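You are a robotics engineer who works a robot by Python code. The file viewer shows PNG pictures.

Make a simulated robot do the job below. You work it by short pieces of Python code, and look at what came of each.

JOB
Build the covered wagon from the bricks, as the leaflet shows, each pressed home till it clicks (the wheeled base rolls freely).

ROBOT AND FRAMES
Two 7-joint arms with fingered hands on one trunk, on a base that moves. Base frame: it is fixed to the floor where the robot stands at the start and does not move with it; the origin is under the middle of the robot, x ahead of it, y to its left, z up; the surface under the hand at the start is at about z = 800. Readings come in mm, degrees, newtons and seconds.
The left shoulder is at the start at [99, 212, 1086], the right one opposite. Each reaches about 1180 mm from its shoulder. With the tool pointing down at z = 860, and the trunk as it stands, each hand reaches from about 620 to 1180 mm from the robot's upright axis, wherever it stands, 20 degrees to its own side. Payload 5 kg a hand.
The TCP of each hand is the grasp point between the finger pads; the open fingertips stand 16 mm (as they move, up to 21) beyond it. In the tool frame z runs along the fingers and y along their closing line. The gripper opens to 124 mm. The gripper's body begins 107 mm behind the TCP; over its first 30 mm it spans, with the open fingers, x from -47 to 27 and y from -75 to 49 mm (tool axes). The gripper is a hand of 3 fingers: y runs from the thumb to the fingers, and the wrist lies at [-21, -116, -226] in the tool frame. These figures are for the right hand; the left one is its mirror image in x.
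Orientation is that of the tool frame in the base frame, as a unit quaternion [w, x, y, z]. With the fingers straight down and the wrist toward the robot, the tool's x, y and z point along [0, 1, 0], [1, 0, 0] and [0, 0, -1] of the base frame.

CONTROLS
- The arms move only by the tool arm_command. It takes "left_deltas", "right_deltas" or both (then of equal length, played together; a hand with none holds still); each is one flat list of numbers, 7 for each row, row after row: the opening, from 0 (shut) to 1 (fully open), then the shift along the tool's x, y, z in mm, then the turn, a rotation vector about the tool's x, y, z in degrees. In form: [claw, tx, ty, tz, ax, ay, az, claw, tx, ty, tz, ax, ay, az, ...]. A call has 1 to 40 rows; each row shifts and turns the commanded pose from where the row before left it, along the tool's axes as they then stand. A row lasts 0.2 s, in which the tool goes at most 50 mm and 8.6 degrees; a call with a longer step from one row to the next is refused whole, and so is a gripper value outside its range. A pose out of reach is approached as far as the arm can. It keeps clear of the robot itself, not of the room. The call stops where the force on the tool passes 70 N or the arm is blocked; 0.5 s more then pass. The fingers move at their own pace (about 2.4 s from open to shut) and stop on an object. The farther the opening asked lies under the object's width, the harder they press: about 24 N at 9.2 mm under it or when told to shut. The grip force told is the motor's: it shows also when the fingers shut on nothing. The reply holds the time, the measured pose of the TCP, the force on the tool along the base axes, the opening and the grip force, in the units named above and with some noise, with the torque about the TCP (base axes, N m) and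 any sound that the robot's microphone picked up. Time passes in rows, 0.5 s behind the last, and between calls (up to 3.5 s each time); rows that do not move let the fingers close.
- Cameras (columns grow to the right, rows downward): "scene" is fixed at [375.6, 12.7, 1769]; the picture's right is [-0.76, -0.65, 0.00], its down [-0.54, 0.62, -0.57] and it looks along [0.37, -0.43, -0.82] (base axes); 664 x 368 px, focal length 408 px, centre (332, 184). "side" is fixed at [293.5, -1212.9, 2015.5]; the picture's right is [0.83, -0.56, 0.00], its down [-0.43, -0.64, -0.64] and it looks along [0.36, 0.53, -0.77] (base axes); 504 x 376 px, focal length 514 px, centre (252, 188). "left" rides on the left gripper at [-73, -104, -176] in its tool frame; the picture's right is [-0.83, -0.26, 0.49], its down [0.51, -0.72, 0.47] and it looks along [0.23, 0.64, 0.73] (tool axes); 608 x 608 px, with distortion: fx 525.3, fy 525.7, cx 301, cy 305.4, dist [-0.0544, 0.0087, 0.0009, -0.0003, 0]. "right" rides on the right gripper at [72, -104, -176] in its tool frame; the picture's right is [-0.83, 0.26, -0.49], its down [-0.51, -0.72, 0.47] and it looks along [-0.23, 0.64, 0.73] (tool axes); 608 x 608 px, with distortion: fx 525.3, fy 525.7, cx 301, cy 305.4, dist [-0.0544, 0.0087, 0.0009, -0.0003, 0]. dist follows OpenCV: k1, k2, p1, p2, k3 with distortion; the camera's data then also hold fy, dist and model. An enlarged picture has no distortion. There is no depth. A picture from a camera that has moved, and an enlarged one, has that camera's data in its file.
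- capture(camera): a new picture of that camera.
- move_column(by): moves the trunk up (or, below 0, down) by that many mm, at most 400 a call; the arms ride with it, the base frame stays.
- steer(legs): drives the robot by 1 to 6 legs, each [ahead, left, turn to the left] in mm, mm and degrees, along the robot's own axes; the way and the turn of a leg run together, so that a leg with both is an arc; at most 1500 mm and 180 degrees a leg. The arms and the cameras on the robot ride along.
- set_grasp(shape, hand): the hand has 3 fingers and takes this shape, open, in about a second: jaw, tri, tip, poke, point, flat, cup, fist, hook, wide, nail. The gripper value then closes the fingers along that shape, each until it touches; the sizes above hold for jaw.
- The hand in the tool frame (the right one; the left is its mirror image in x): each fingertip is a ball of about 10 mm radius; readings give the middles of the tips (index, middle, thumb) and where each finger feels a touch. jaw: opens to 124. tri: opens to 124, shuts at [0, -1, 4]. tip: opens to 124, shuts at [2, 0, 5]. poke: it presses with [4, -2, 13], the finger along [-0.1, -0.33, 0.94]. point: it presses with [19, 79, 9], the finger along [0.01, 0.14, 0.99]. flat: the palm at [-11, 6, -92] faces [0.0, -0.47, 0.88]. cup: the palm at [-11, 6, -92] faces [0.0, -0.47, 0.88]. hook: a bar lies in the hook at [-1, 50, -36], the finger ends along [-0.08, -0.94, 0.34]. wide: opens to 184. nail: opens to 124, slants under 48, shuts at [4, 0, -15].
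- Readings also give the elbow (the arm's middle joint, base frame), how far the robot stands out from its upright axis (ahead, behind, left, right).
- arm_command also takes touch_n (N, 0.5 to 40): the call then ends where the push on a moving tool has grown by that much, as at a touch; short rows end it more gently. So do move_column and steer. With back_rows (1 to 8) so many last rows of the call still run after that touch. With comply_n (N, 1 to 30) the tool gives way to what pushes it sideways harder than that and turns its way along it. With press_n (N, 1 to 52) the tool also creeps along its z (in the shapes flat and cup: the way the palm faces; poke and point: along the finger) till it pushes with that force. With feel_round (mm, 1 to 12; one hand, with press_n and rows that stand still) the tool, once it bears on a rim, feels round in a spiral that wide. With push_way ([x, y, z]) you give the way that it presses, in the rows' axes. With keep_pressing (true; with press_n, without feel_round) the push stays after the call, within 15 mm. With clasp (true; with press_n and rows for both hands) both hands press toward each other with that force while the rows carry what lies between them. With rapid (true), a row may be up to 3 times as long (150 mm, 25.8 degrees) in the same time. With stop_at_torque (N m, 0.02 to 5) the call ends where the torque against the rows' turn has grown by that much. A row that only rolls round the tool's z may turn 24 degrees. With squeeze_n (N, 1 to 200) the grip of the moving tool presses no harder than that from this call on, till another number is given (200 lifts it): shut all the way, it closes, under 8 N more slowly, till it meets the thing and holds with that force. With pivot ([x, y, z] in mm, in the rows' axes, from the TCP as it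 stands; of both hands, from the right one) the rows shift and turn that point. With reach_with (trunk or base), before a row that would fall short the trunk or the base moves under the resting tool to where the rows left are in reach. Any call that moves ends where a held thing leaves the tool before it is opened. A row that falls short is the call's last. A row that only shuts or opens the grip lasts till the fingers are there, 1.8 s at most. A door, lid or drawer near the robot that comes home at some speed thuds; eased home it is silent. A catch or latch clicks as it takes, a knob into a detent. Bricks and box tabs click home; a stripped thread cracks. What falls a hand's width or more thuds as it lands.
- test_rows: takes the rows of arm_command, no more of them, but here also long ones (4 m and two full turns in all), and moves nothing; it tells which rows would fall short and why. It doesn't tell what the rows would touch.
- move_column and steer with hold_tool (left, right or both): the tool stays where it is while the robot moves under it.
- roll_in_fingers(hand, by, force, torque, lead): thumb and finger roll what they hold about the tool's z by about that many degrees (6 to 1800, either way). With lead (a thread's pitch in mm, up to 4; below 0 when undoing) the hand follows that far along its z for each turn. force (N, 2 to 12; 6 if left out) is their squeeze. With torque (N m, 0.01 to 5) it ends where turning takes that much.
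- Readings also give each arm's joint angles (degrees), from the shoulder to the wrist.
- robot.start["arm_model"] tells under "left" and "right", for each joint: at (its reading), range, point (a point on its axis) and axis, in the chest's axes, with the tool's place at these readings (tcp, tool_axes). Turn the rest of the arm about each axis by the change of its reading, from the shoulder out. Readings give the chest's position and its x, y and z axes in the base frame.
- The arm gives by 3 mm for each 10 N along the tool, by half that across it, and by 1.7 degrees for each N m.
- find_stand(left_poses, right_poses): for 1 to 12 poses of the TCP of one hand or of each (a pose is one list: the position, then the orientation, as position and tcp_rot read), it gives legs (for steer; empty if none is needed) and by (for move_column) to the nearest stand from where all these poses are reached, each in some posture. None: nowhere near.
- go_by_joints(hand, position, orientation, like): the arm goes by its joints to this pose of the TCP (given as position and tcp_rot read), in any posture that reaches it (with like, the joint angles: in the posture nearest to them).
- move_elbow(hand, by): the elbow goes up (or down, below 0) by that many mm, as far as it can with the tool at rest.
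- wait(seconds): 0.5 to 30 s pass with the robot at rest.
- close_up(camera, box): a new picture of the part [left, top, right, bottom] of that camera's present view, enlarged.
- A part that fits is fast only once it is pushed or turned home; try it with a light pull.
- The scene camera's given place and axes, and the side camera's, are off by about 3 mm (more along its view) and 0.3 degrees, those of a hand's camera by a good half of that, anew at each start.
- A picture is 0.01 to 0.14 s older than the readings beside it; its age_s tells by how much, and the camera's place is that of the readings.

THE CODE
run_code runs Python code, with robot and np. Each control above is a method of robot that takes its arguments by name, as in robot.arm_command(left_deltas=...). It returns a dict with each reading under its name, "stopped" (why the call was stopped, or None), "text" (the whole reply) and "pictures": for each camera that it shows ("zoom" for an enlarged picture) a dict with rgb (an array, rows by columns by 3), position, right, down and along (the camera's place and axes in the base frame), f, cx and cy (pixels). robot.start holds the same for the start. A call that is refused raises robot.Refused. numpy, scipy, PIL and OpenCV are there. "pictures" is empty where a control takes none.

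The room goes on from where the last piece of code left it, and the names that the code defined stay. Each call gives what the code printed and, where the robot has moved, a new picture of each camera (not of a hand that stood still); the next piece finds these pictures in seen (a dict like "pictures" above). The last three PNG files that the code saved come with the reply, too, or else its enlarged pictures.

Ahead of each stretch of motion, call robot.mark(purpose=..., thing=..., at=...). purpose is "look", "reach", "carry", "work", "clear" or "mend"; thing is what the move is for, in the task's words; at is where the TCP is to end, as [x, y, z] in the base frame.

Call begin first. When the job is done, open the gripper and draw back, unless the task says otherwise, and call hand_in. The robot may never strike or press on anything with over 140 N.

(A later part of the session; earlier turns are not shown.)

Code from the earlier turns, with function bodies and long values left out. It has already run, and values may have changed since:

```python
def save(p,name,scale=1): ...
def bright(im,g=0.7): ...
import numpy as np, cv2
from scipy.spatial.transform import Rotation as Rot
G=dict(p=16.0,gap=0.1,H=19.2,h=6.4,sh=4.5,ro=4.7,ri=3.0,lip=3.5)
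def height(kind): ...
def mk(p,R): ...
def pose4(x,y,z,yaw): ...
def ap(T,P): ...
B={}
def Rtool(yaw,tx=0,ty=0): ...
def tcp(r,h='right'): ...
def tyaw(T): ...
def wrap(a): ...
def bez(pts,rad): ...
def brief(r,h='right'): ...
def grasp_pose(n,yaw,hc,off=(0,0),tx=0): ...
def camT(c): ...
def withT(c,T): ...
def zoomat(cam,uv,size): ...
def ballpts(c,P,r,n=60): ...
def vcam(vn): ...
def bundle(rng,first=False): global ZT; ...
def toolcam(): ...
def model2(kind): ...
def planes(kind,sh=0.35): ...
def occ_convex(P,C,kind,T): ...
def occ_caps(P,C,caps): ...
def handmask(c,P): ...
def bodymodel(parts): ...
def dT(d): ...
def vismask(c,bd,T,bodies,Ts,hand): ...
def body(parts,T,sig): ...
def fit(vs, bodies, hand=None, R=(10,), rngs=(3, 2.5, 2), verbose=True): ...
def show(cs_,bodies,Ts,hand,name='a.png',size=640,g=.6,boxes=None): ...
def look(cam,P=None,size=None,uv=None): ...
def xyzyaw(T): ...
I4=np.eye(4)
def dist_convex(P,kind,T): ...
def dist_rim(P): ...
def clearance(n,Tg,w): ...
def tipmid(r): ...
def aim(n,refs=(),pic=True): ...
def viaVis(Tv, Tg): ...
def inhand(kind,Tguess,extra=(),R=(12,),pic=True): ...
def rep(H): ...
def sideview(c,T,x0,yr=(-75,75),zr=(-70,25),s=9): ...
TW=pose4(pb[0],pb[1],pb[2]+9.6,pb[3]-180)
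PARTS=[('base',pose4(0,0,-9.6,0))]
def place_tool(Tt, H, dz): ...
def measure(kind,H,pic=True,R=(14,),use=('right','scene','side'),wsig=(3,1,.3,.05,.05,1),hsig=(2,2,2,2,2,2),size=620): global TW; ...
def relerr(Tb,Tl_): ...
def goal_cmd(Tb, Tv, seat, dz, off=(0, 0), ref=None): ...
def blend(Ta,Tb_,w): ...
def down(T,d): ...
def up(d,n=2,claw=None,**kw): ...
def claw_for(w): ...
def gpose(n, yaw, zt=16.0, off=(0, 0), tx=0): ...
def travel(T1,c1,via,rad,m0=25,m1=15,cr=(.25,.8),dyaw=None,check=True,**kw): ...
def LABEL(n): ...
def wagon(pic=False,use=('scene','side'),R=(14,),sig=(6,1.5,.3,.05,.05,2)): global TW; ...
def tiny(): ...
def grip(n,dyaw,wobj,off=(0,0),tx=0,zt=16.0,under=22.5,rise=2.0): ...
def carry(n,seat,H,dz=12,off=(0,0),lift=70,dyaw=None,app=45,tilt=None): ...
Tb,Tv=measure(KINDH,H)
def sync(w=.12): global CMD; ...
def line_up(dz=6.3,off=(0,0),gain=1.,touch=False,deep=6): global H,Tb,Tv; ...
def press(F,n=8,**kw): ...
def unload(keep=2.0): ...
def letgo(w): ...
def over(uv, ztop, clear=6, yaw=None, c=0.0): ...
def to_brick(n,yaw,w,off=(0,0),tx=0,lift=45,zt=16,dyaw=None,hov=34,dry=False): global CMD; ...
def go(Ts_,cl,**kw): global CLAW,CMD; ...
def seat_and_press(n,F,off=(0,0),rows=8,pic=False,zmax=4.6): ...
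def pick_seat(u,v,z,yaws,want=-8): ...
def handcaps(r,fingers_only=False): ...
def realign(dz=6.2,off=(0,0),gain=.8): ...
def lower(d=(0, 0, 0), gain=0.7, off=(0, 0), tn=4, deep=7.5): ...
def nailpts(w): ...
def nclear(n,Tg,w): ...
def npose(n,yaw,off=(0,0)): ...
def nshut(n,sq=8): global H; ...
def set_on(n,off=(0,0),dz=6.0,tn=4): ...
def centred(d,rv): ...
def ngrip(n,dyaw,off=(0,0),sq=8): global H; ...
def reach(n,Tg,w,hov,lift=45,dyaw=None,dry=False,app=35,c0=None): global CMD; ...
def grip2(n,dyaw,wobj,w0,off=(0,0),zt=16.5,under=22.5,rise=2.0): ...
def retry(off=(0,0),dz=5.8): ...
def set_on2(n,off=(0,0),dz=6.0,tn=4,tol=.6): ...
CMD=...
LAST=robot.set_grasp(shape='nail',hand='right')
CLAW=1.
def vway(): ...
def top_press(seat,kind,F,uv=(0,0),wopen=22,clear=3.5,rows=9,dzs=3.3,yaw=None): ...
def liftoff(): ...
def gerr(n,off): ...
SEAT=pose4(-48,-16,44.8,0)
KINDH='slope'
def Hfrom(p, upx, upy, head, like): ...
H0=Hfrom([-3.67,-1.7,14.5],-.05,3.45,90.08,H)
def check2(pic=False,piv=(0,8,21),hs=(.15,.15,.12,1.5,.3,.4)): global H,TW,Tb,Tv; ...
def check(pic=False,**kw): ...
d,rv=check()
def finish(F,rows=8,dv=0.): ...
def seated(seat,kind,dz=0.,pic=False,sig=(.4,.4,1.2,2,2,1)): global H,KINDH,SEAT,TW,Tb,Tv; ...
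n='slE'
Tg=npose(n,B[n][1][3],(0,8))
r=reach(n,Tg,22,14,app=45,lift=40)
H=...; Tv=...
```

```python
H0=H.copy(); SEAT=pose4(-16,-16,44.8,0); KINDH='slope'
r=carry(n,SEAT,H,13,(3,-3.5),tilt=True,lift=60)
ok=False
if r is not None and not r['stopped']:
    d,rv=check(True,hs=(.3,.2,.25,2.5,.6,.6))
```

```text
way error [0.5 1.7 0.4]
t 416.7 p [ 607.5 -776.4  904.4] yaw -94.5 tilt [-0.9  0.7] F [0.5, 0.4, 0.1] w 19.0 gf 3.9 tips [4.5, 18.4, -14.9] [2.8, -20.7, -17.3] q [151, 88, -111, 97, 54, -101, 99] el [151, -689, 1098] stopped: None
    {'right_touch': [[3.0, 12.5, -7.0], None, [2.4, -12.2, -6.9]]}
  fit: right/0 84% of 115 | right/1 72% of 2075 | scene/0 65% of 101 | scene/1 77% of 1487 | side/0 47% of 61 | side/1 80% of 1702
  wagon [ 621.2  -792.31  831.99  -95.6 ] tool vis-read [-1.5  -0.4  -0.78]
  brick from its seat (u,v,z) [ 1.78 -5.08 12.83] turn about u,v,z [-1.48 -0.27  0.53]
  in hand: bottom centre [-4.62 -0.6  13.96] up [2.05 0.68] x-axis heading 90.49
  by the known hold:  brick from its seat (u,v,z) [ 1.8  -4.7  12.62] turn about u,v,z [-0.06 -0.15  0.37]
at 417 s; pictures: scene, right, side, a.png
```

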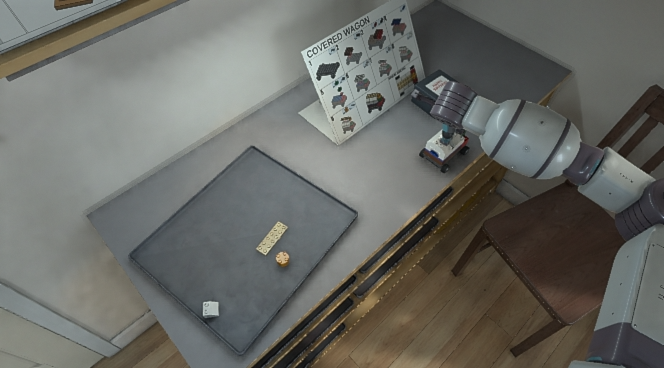

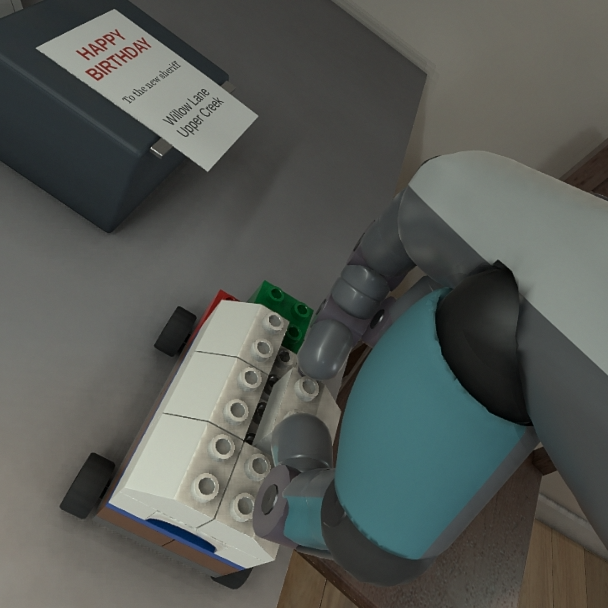

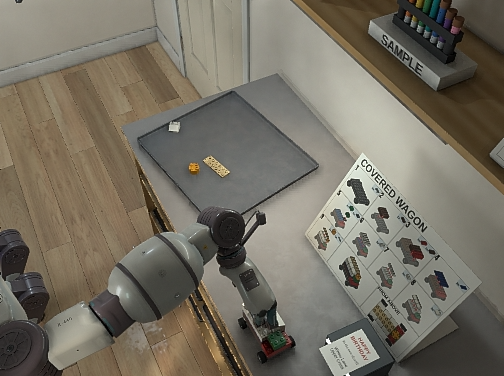

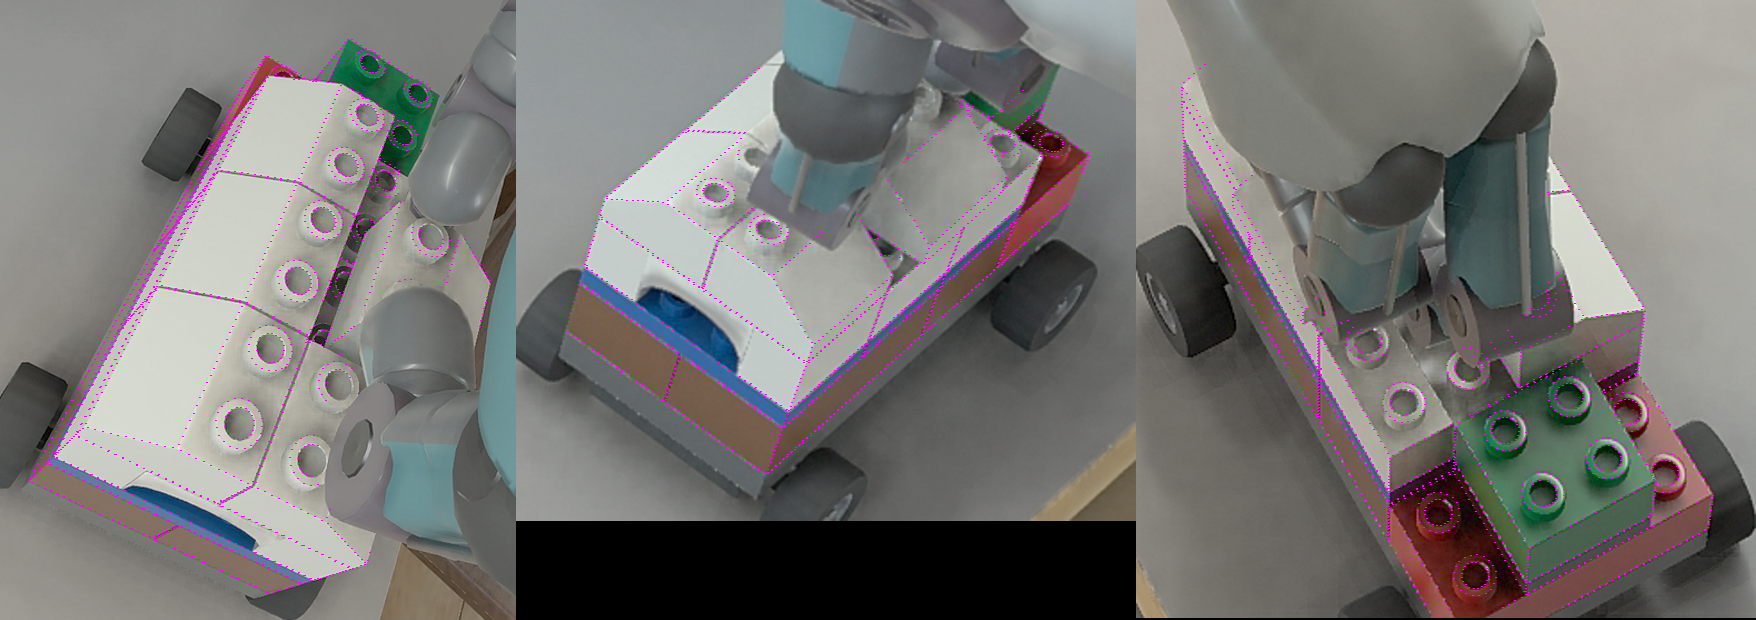

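```python
H0=H.copy()
d,rv=set_on2(n,(.3,-.4),tn=3); print(centred(d,rv))
ok=False
if centred(d,rv): ok=top_press(SEAT,'slope',31,uv=(0,4.0))
else: check(True)
```

```text
t 417.8 p [ 611.2 -776.   898.7] yaw -95.6 tilt [-0.7  2. ] F [-0.5, 0.7, 0.2] w 19.0 gf 4.6 tips [4.5, 18.4, -14.9] [2.8, -20.7, -17.3] q [151, 88, -111, 97, 54, -100, 101] el [152, -688, 1095] stopped: None
    {'right_touch': [[3.3, 13.3, -6.5], None, [2.4, -11.6, -6.9]]}
  fit: right/0 80% of 91 | right/1 75% of 1871 | scene/0 89% of 88 | scene/1 76% of 1454 | side/0 76% of 56 | side/1 79% of 1726
  wagon [ 621.16 -792.19  832.16  -95.58] tool vis-read [-0.89  0.76 -0.11]
  brick from its seat (u,v,z) [-0.19 -0.66  7.49] turn about u,v,z [-0.51 -0.17 -0.43]
  in hand: bottom centre [-4.71 -0.58 13.99] up [2.37 0.67] x-axis heading 90.46
  by the known hold:  brick from its seat (u,v,z) [-0.2  -0.57  7.52] turn about u,v,z [-0.19 -0.16 -0.45]
t 419.6 p [ 610.1 -775.9  894.9] yaw -95.2 tilt [-0.4  2.3] F [-0.3, 0.6, 2.1] w 18.0 gf 5.1 tips [5.3, 19.1, -13.7] [2.0, -19.0, -17.1] q [150, 88, -111, 97, 54, -99, 101] el [155, -687, 1096] stopped: stopped in row 6 (right hand): the force on the tool changed by as much as was asked; the commanded pose now lies on the row's line, as far along as the tool got
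    {'right_touch': [[4.9, 13.7, -5.6], None, [2.7, -12.2, -7.7]], 'stopped in row 6 (right hand)': "the force on the tool changed by as much as was asked; the commanded pose now lies on the row's line, as far along as the tool got"}
  fit: right/0 77% of 87 | right/1 72% of 1858 | scene/0 83% of 72 | scene/1 78% of 1434 | side/0 37% of 51 | side/1 79% of 1683
  wagon [ 621.32 -790.57  832.31  -95.59] tool vis-read [0.01 1.11 0.87]
  brick from its seat (u,v,z) [ 0.92 -0.72  4.55] turn about u,v,z [0.08 0.26 0.04]
  in hand: bottom centre [-4.61 -0.63 13.93] up [2.18 0.76] x-axis heading 90.5
  by the known hold:  brick from its seat (u,v,z) [ 0.94 -0.73  4.52] turn about u,v,z [0.21 0.18 0.05]
False
  fit: right/0 73% of 86 | right/1 73% of 1855 | scene/0 81% of 72 | scene/1 76% of 1434 | side/0 42% of 52 | side/1 79% of 1678
  wagon [ 621.29 -790.62  832.31  -95.59] tool vis-read [-0.01  1.05  0.86]
  brick from its seat (u,v,z) [ 0.94 -0.73  4.53] turn about u,v,z [0.11 0.27 0.07]
  in hand: bottom centre [-4.62 -0.6  13.95] up [2.15 0.78] x-axis heading 90.48
  by the known hold:  brick from its seat (u,v,z) [ 0.94 -0.73  4.52] turn about u,v,z [0.21 0.18 0.06]
at 420 s; pictures: scene, right, side, none.png, a.png
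```

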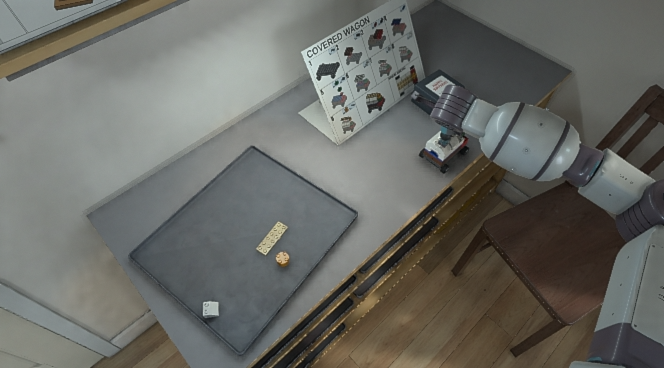

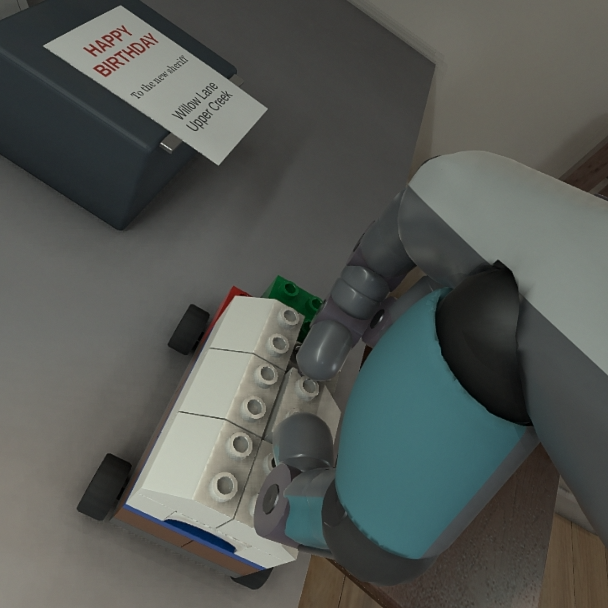

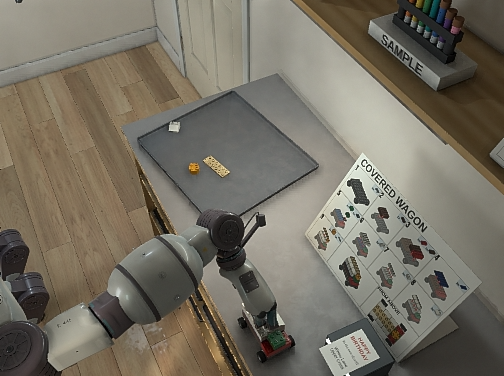

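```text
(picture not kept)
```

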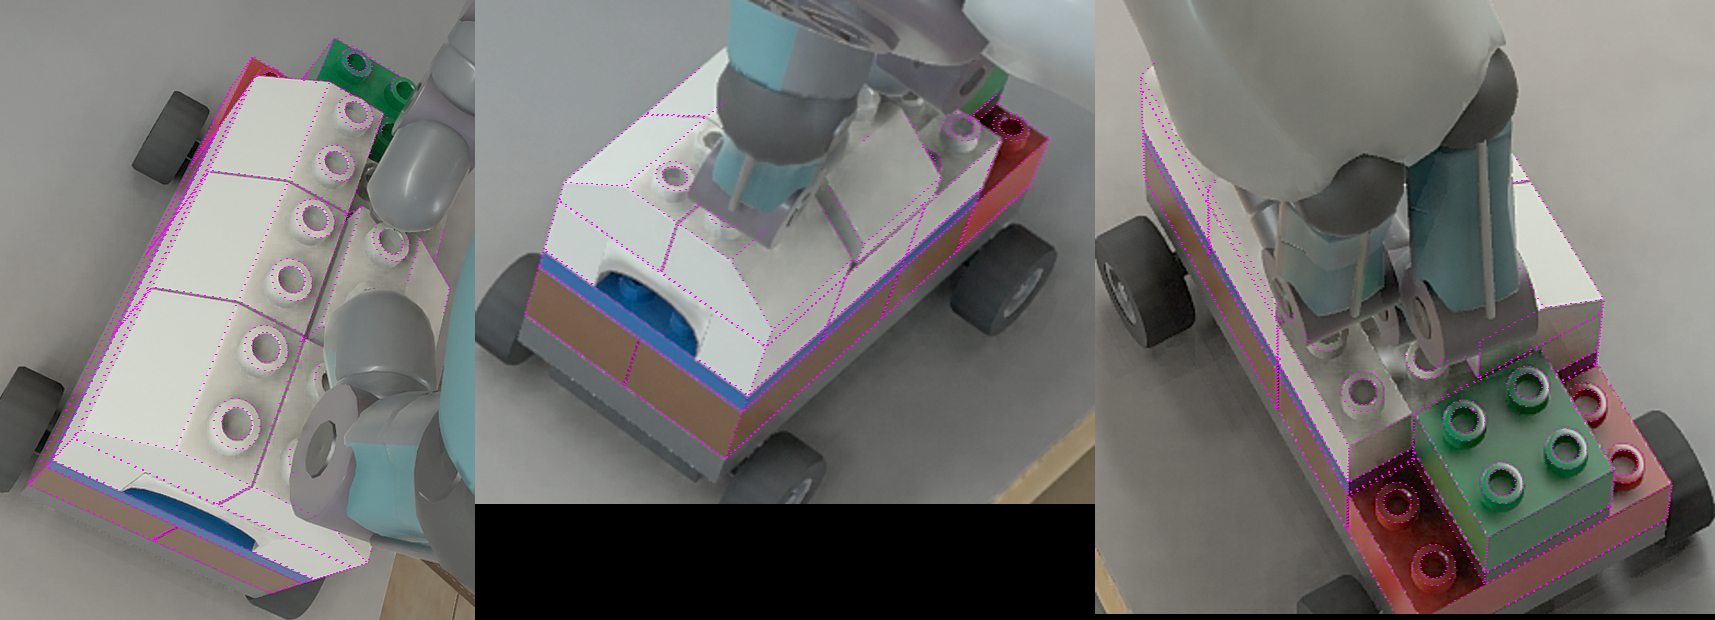

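```python
d,rv=retry(off=(.1,.15),dz=5.6); print(centred(d,rv))
ok=False
if centred(d,rv): ok=top_press(SEAT,'slope',31,uv=(0,4.0))
else: check(True)
```

```text
t 420.6 p [ 613.8 -774.5  899.3] yaw -95.1 tilt [-0.4  2.3] F [0.2, -0.2, 0.5] w 17.8 gf 5.1 tips [4.7, 19.5, -13.4] [2.0, -19.0, -17.1] q [150, 88, -111, 97, 54, -99, 101] el [156, -687, 1097] stopped: None
    {'right_touch': [[2.7, 13.1, -5.2], None, [2.1, -11.8, -5.6]]}
  fit: right/0 28% of 81 | right/1 72% of 1828 | scene/0 69% of 89 | scene/1 76% of 1490 | side/0 47% of 59 | side/1 79% of 1723
  wagon [ 621.67 -790.52  832.11  -95.6 ] tool vis-read [-1.27 -0.08 -1.68]
  brick from its seat (u,v,z) [ 0.53 -0.02  6.99] turn about u,v,z [-2.6   0.25 -0.  ]
  in hand: bottom centre [-5.87 -0.67 13.49] up [4.79 0.76] x-axis heading 90.53
  by the known hold:  brick from its seat (u,v,z) [0.59 1.25 6.57] turn about u,v,z [0.15 0.2  0.03]
t 422.2 p [ 610.7 -774.4  895.6] yaw -95.2 tilt [-0.8  4.3] F [-0.1, -0.6, 0.0] w 18.6 gf 7.4 tips [4.9, 19.0, -13.5] [3.3, -20.2, -17.0] q [150, 89, -110, 98, 53, -98, 102] el [146, -690, 1094] stopped: stopped in row 5 (right hand): the force on the tool changed by as much as was asked; the commanded pose now lies on the row's line, as far along as the tool got
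    {'right_touch': [[3.0, 12.9, -7.1], None, [2.9, -12.6, -6.7]], 'stopped in row 5 (right hand)': "the force on the tool changed by as much as was asked; the commanded pose now lies on the row's line, as far along as the tool got"}
  fit: right/0 35% of 81 | right/1 65% of 1796 | scene/0 73% of 65 | scene/1 78% of 1304 | side/0 51% of 39 | side/1 78% of 1695
  wagon [ 621.34 -790.37  831.93  -95.58] tool vis-read [-0.    0.87 -0.43]
  brick from its seat (u,v,z) [ 0.05 -0.48  4.53] turn about u,v,z [ 0.08 -0.34  0.01]
  in hand: bottom centre [-5.27 -0.51 13.55] up [4.21 0.68] x-axis heading 90.49
  by the known hold:  brick from its seat (u,v,z) [-0.04  0.2   4.16] turn about u,v,z [ 2.25 -0.32  0.02]
False
  fit: right/0 42% of 83 | right/1 65% of 1799 | scene/0 70% of 65 | scene/1 78% of 1305 | side/0 48% of 39 | side/1 80% of 1695
  wagon [ 621.43 -790.41  831.8   -95.58] tool vis-read [ 0.08  0.83 -0.57]
  brick from its seat (u,v,z) [ 0.04 -0.46  4.49] turn about u,v,z [ 0.44 -0.35 -0.02]
  in hand: bottom centre [-5.25 -0.52 13.58] up [3.85 0.66] x-axis heading 90.53
  by the known hold:  brick from its seat (u,v,z) [-0.04  0.2   4.16] turn about u,v,z [ 2.25 -0.31  0.03]
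at 422 s; pictures: scene, side, none.png, a.png
```

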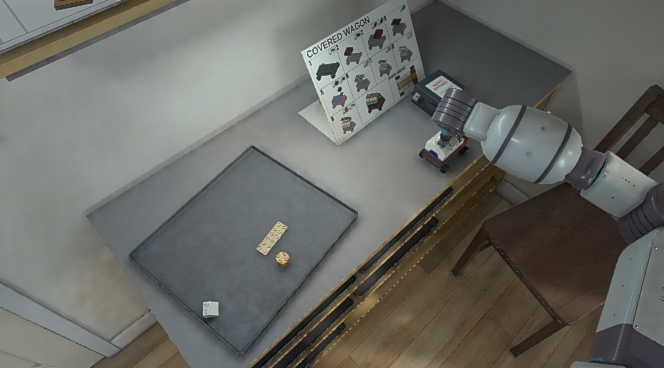

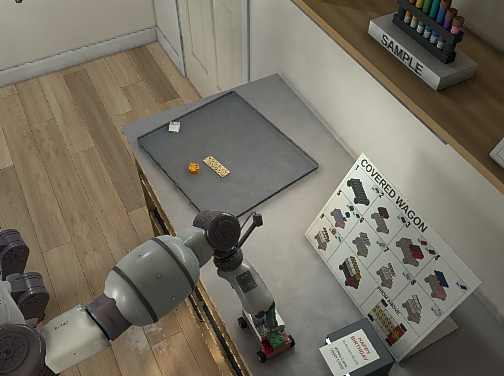

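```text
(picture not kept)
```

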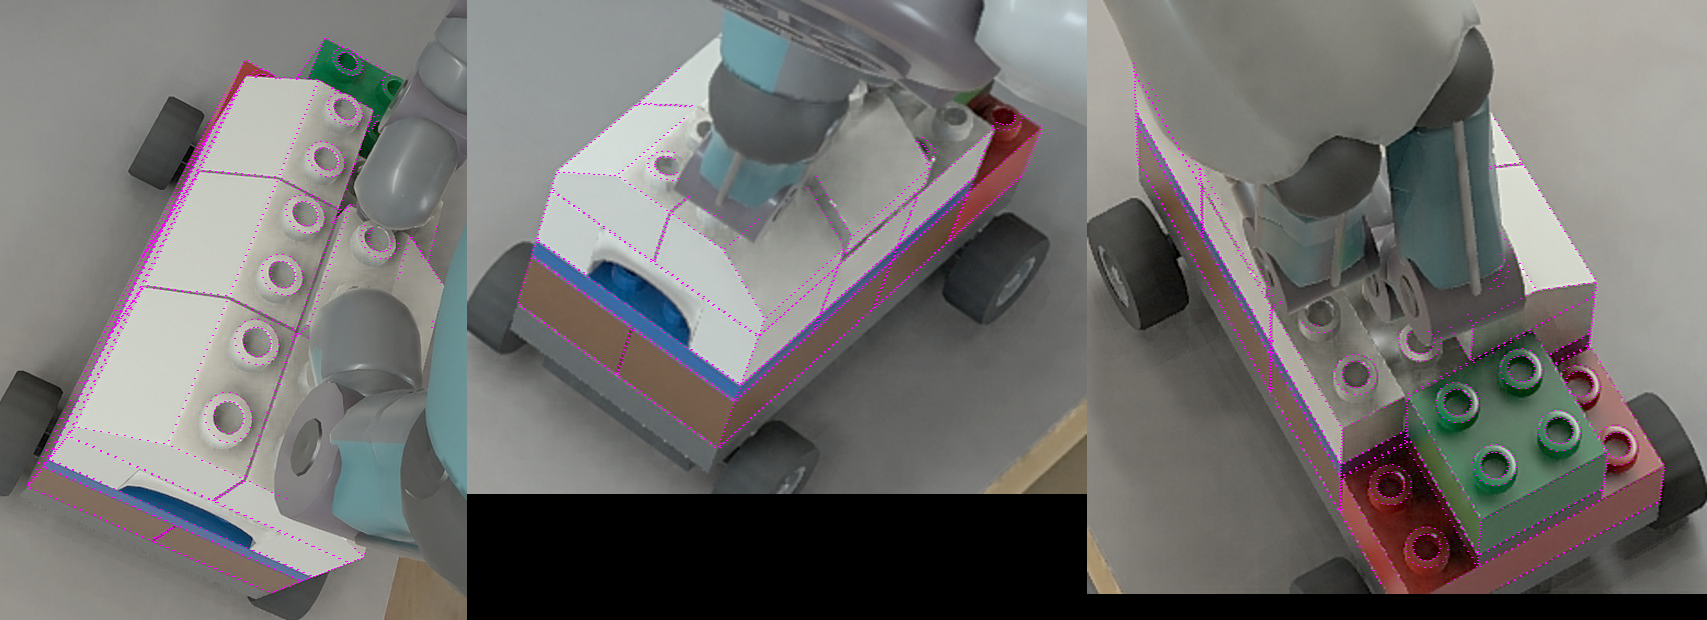

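```python
H0=H.copy()
for i in range(2):
    d,rv=check(False,hs=(.4,.6,.5,2.5,1,1)); H0=H.copy()
d,rv=seated(SEAT,'slope',4.2,False,sig=(.6,.6,1.,2,2,1))
c=look('right',uv=(300,400),size=150); P=Tb[:3,3]+[0,0,8]
c2=look('scene',P,size=62); c3=look('side',P,size=70)
save(dict(rgb=bright(c['rgb'],1.3)),'z1.png',1.6); save(dict(rgb=bright(c2['rgb'],1.3)),'z2.png',1.8); save(dict(rgb=bright(c3['rgb'],1.2)),'z3.png',1.8)
```

```text
fit: right/0 34% of 76 | right/1 64% of 1803 | scene/0 55% of 69 | scene/1 77% of 1299 | side/0 41% of 48 | side/1 81% of 1668
  wagon [ 621.51 -790.53  831.76  -95.59] tool vis-read [ 0.17  0.72 -0.6 ]
  brick from its seat (u,v,z) [-0.01 -1.25  4.29] turn about u,v,z [ 0.45 -0.53  0.11]
  in hand: bottom centre [-6.06 -0.58 13.73] up [3.84 0.48] x-axis heading 90.39
  by the known hold:  brick from its seat (u,v,z) [ 0.04 -0.46  4.5 ] turn about u,v,z [ 0.44 -0.35 -0.02]
  fit: right/0 32% of 76 | right/1 65% of 1804 | scene/0 56% of 71 | scene/1 78% of 1298 | side/0 39% of 51 | side/1 81% of 1674
  wagon [ 621.45 -790.51  831.74  -95.58] tool vis-read [ 0.11  0.73 -0.61]
  brick from its seat (u,v,z) [ 0.03 -1.32  4.15] turn about u,v,z [ 0.98 -0.71  0.34]
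  in hand: bottom centre [-6.13 -0.54 13.88] up [3.31 0.3 ] x-axis heading 90.15
  by the known hold:  brick from its seat (u,v,z) [-0.01 -1.25  4.3 ] turn about u,v,z [ 0.45 -0.54  0.11]
  fit: right/0 87% of 80 | right/1 65% of 1800 | scene/0 87% of 65 | scene/1 76% of 1304 | side/0 54% of 35 | side/1 80% of 1696
  wagon [ 621.51 -790.49  831.67  -95.58]
  brick from its seat (u,v,z) [ 0.09 -0.6   4.52] turn about u,v,z [-1.41 -0.46 -0.4 ]
  in hand: bottom centre [-5.4  -0.47 13.56] up [5.7  0.57] x-axis heading 90.89
at 422 s; pictures: z1.png, z2.png, z3.png
```

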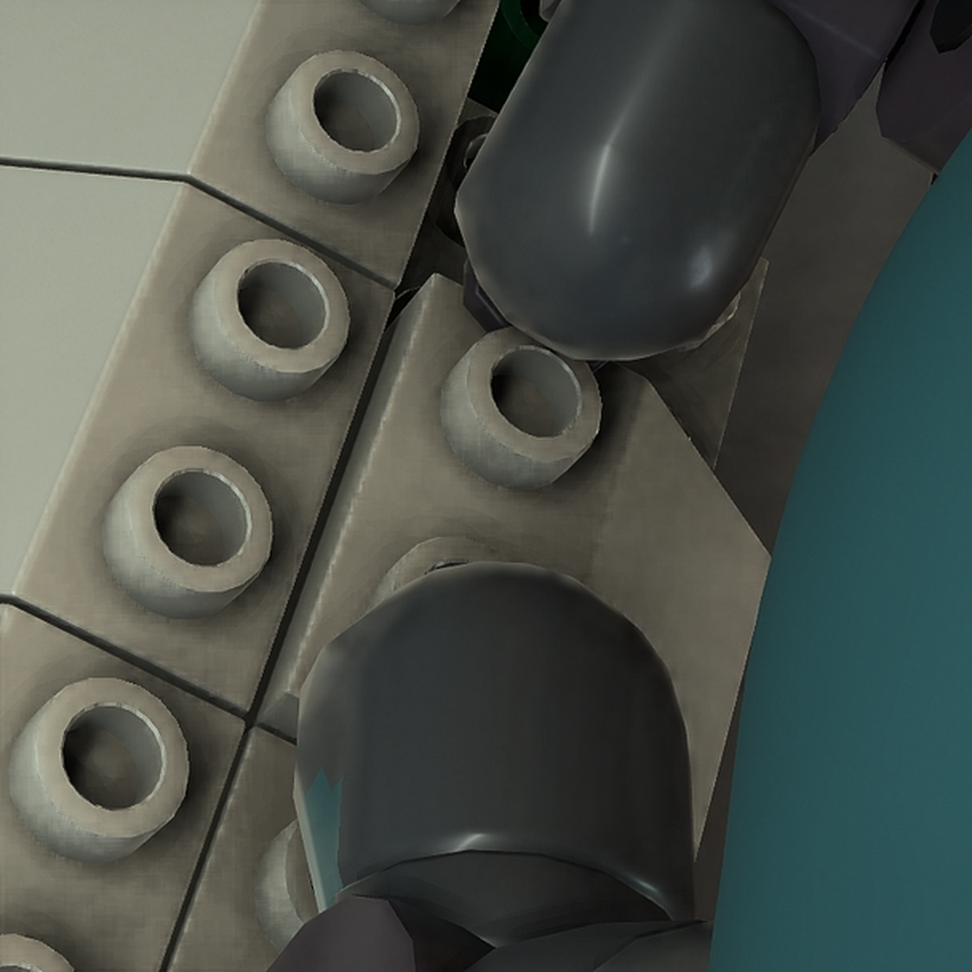

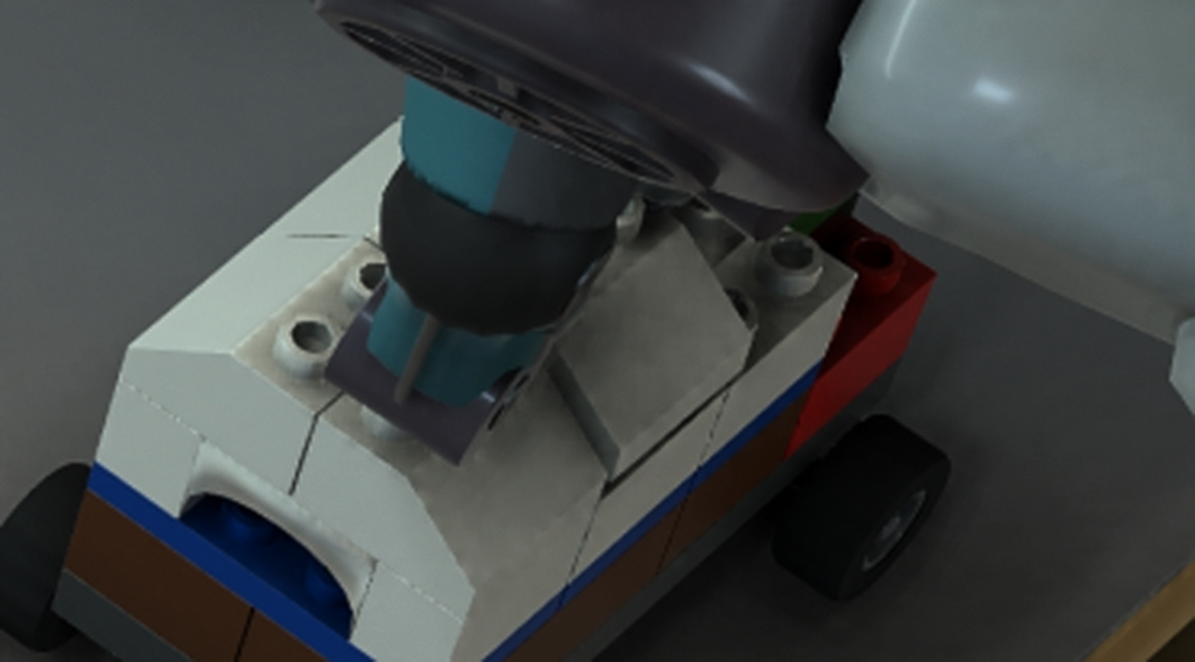

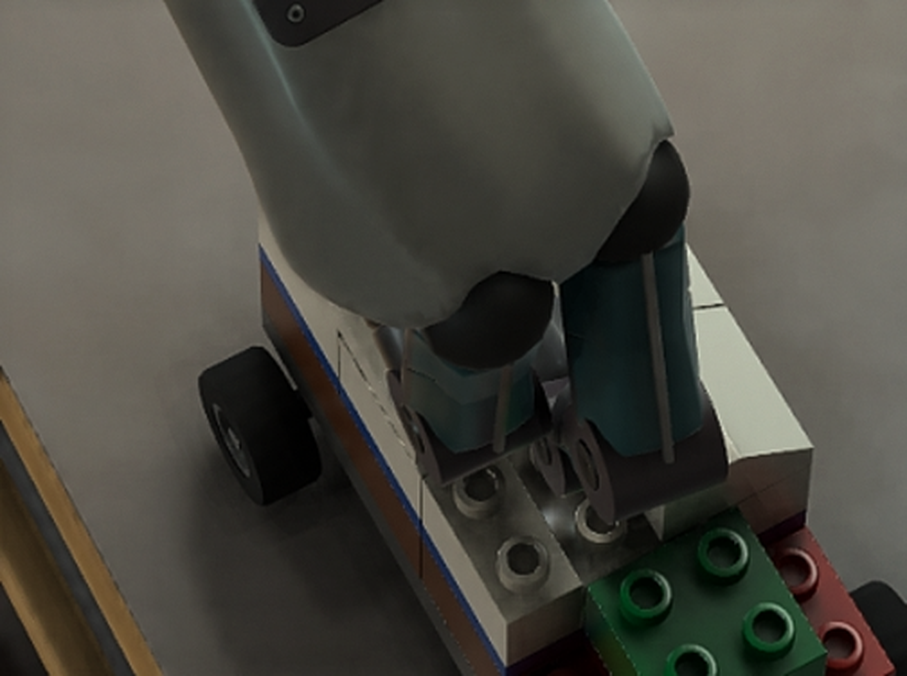

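```python
def over_top(seat,kind,uv,wopen=22,clear=3.5,dzs=3.3,yaw=None):
    unload(1.0); letgo(wopen)
    T1=toptgt(seat,kind,uv,dzs+clear,yaw); dz=T1[2,3]-CMD[2,3]; Tu=down(CMD,-dz)
    r=go([down(CMD,-dz*.6),Tu,blend(Tu,T1,.6),T1,T1],[CLAW,CLAW,.02,.02,.02],squeeze_n=3); brief(r)
    if r['right_grip_width']>7: r=go([CMD],[.02]); brief(r)
def toptgt(seat,kind,uv,h,yaw=None):
    P=ap(TW,seat[:3,3]+[uv[0],uv[1],height(kind)+G['sh']+h]); R=Rtool(tyaw(CMD) if yaw is None else yaw,-3); return mk(P-R@np.array([3.7,-.6,-4.9]),R)
over_top(SEAT,'slope',(0,4),dzs=4.0)
d,rv=seated(SEAT,'slope',3.7,True,sig=(.6,.6,1.,2,2,1))
```

```text
t 422.9 p [ 610.7 -774.6  895.6] yaw -95.2 tilt [-0.8  4.3] F [-0.4, 0.9, 0.3] w 19.8 gf 0.1 tips [5.0, 20.1, -13.2] [3.6, -21.0, -16.4] q [150, 89, -110, 98, 53, -98, 102] el [146, -690, 1094] stopped: None
    {'right_mean force': [-0.1, 0.0, -0.24]}
t 424.4 p [ 608.2 -774.2  901.1] yaw -95.0 tilt [-3.1 -0.1] F [-0.5, -0.5, 0.4] w 5.6 gf 2.5 tips [6.9, 10.9, -14.8] [2.9, -13.5, -17.5] q [149, 87, -110, 97, 52, -102, 100] el [161, -689, 1097] stopped: None
  fit: right/0 53% of 43 | right/1 78% of 1959 | scene/0 54% of 81 | scene/1 76% of 1501 | side/0 48% of 60 | side/1 79% of 1828
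  wagon [ 621.51 -790.5   831.74  -95.59]
  brick from its seat (u,v,z) [ 0.28 -0.69  2.99] turn about u,v,z [ 1.39  0.06 -0.35]
  in hand: bottom centre [-1.57 -1.58 21.92] up [-1.6   3.09] x-axis heading 90.94
at 424 s; pictures: scene, right, side, a.png
```

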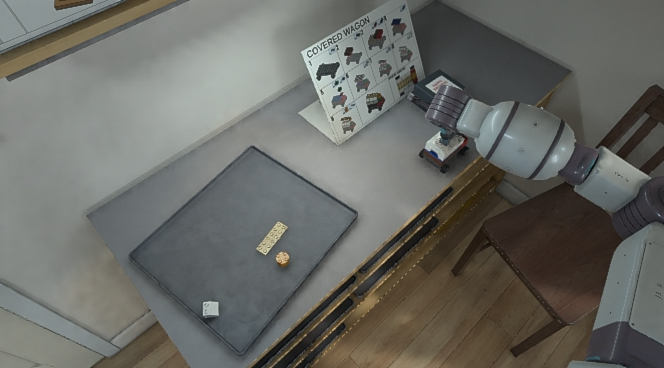

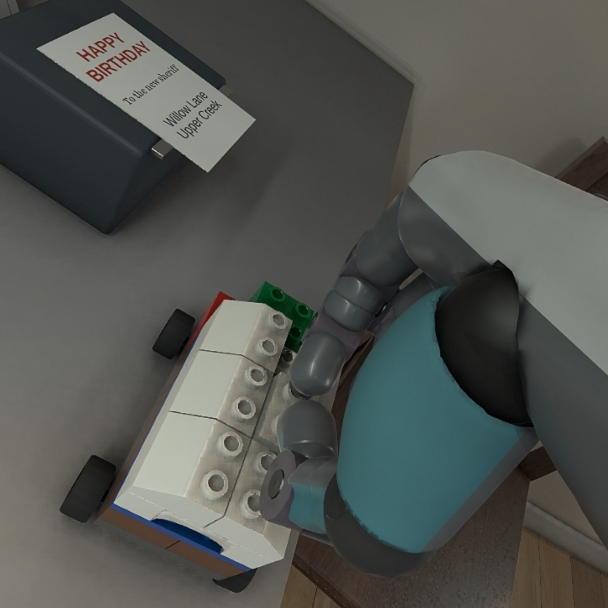

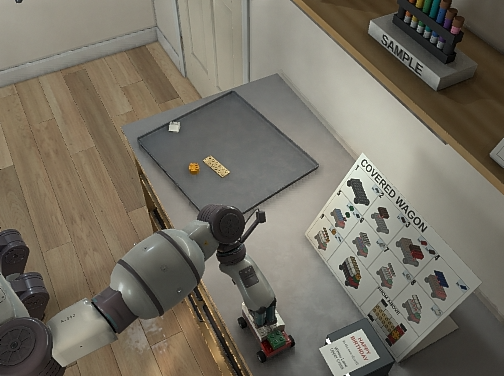

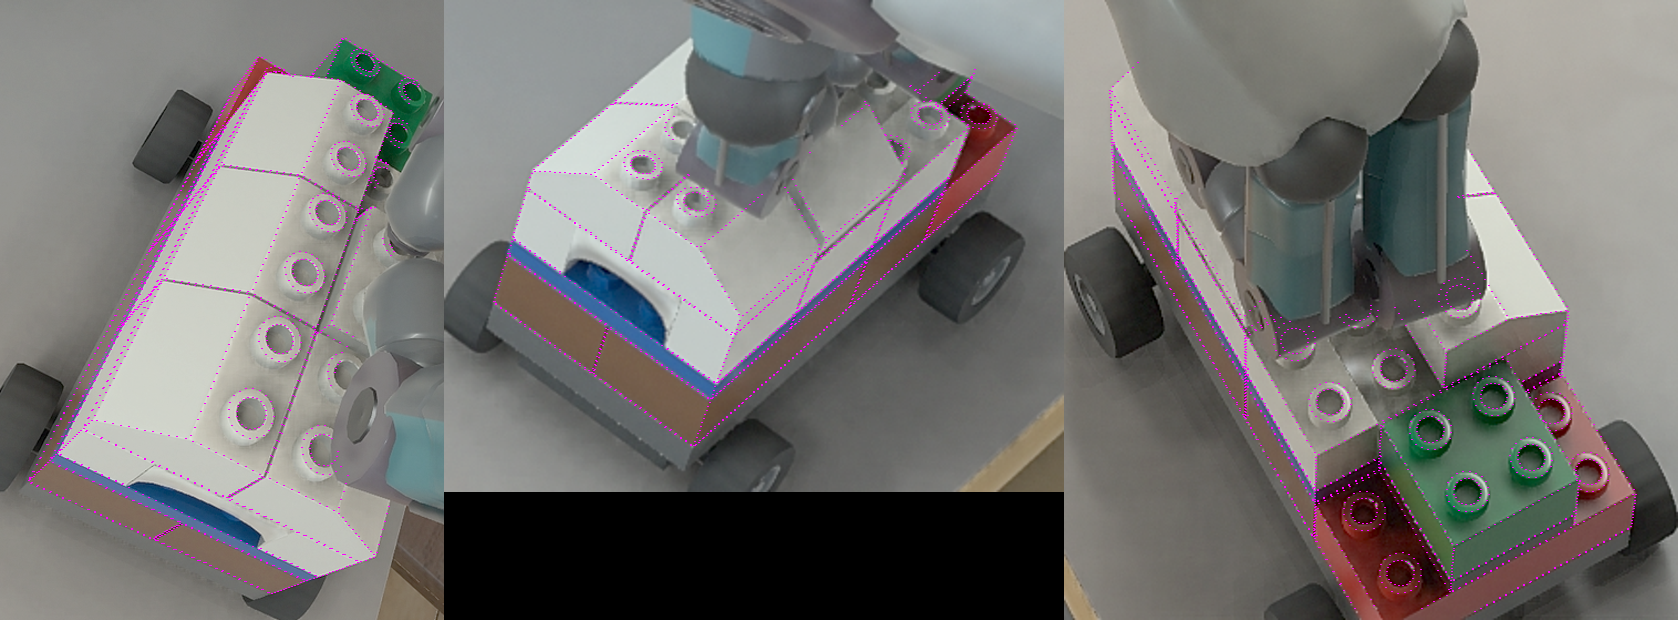

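```python
for dz,sg in((3.2,(.1,.1,.3,.5,.5,.3)),(3.2,(.5,.5,1,2,2,1)),(4.1,(.5,.5,.3,.5,.5,1))):
    d,rv=seated(SEAT,'slope',dz,False,sig=sg)
P=(TW@SEAT)[:3,3]+[0,0,12]
c=look('right',uv=(270,410),size=110); c2=look('scene',P,size=62)
save(dict(rgb=bright(c['rgb'],1.3)),'z1.png',1.6); save(dict(rgb=bright(c2['rgb'],1.3)),'z2.png',1.8)
```

```text
fit: right/0 36% of 50 | right/1 78% of 1973 | scene/0 68% of 77 | scene/1 77% of 1501 | side/0 29% of 58 | side/1 78% of 1826
  wagon [ 621.67 -790.52  831.72  -95.58]
  brick from its seat (u,v,z) [-0.   -0.28  3.33] turn about u,v,z [ 0.43  0.02 -0.03]
  in hand: bottom centre [-1.17 -1.83 21.57] up [-0.65  3.07] x-axis heading 90.62
  fit: right/0 54% of 44 | right/1 78% of 1959 | scene/0 57% of 82 | scene/1 76% of 1501 | side/0 66% of 59 | side/1 78% of 1828
  wagon [ 621.52 -790.46  831.79  -95.58]
  brick from its seat (u,v,z) [ 0.4  -0.58  2.58] turn about u,v,z [ 1.86  0.22 -0.16]
  in hand: bottom centre [-1.46 -1.47 22.34] up [-2.08  3.25] x-axis heading 90.75
  fit: right/0 60% of 45 | right/1 78% of 1959 | scene/0 44% of 78 | scene/1 75% of 1497 | side/0 46% of 58 | side/1 79% of 1822
  wagon [ 621.57 -790.49  831.81  -95.58]
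  brick from its seat (u,v,z) [-0.02 -0.9   3.92] turn about u,v,z [ 0.1  -0.   -0.18]
  in hand: bottom centre [-1.78 -1.83 20.97] up [-0.31  3.06] x-axis heading 90.77
at 424 s; pictures: none.png, z1.png, z2.png
```

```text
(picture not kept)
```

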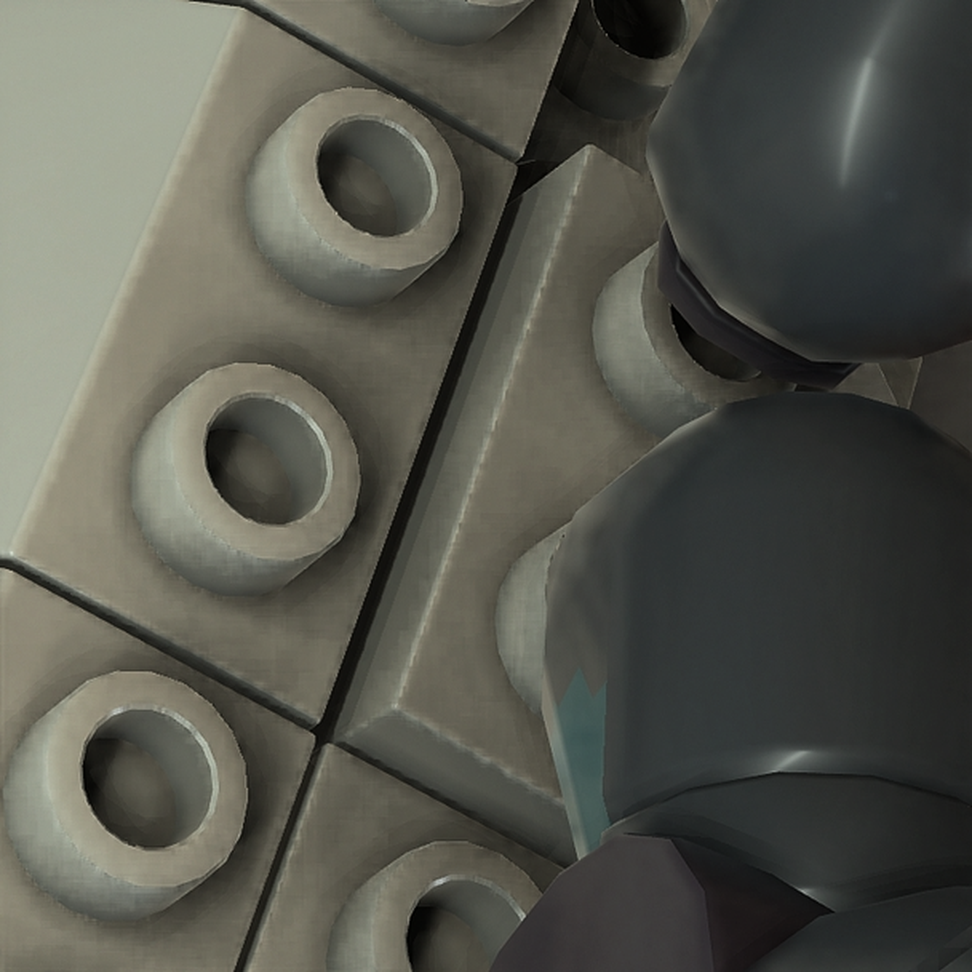

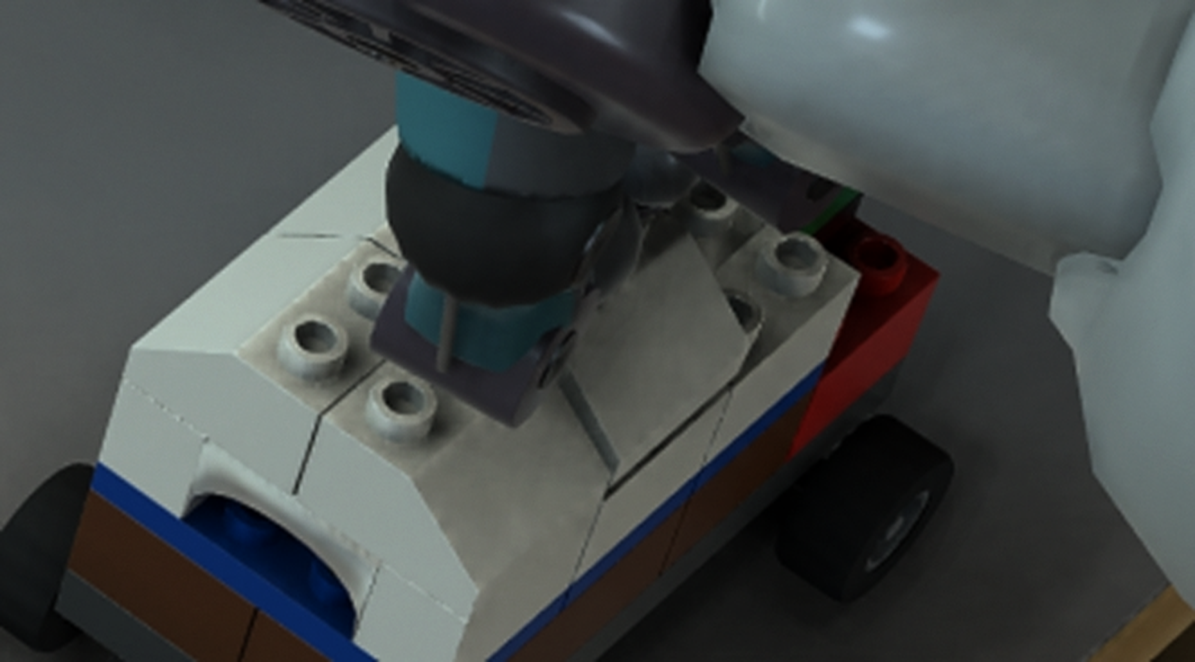

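```python
sync(0); e=toptgt(SEAT,'slope',(0,3.5),7)[:3,3]-Tv[:3,3]; e[2]=0; print(e.round(1))
T0=mk(CMD[:3,3]+e,CMD[:3,:3]); robot.mark(purpose='work',thing=LABEL(n),at=[float(v) for v in (T0[:3,3]-[0,0,4]).round()])
Ts_=[T0]*4+[mk(T0[:3,3]+x*TW[:3,1],T0[:3,:3]) for x in(.5,1,1.5,2,2)]
r=go(Ts_,[CLAW]*len(Ts_),press_n=3.5,push_way=vway()); brief(r)
for dz,sg in((3.2,(.1,.1,.3,.5,.5,.3)),(3.4,(.5,.5,1,2,2,1))):
    d,rv=seated(SEAT,'slope',dz,False,sig=sg)
P=(TW@SEAT)[:3,3]+[0,0,12]
c=look('right',uv=(270,410),size=110); c2=look('scene',P,size=62)
save(dict(rgb=bright(c['rgb'],1.3)),'z1.png',1.6); save(dict(rgb=bright(c2['rgb'],1.3)),'z2.png',1.8)
```

```text
[-1.2 -0.1  0. ]
t 426.6 p [ 608.3 -774.8  897.1] yaw -95.0 tilt [-3.1  0. ] F [-1.6, 1.2, 3.7] w 3.3 gf 0.0 tips [5.4, 12.7, -15.6] [3.1, -12.1, -17.5] q [149, 87, -110, 97, 52, -102, 100] el [161, -689, 1097] stopped: None
    {'right_touch': [[10.6, 7.3, -4.9], None, [4.5, -11.3, -5.8]]}
  fit: right/0 80% of 42 | right/1 78% of 1940 | scene/0 86% of 68 | scene/1 76% of 1474 | side/0 70% of 54 | side/1 79% of 1783
  wagon [ 621.19 -790.43  832.01  -95.57]
  brick from its seat (u,v,z) [-0.    0.22  2.96] turn about u,v,z [-0.55 -0.09 -0.01]
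  in hand: bottom centre [-0.76 -1.62 17.81] up [0.41 2.99] x-axis heading 90.6
  fit: right/0 76% of 43 | right/1 79% of 1946 | scene/0 42% of 69 | scene/1 76% of 1470 | side/0 55% of 56 | side/1 78% of 1779
  wagon [ 621.4  -790.39  832.07  -95.57]
  brick from its seat (u,v,z) [ 0.29 -0.55  2.22] turn about u,v,z [-1.91  0.26 -0.21]
  in hand: bottom centre [-1.52 -1.38 18.55] up [1.77 3.36] x-axis heading 90.8
at 427 s; pictures: scene, right, side, none.png, z1.png, z2.png
```

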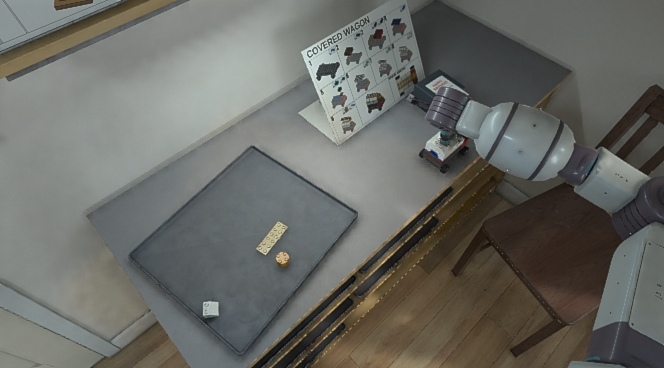

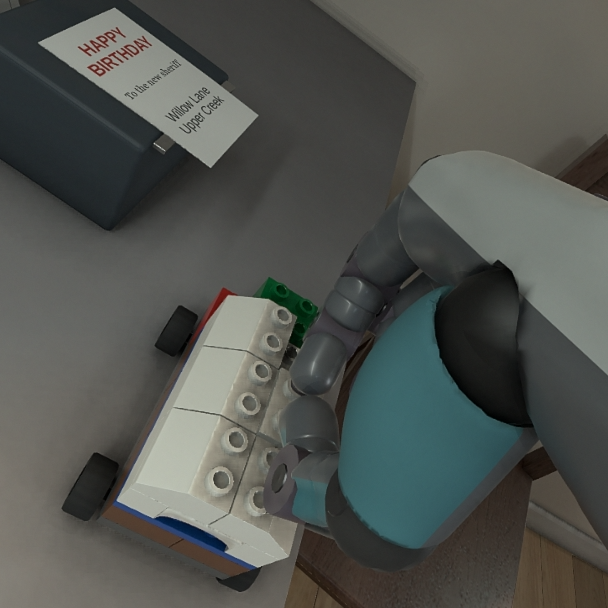

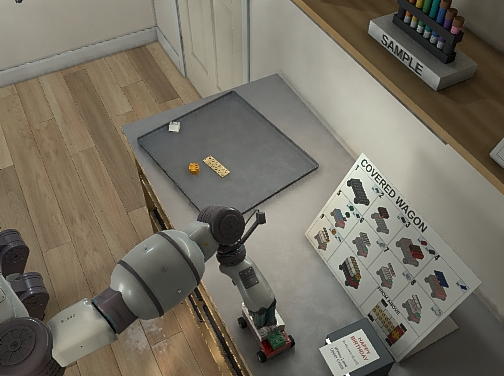

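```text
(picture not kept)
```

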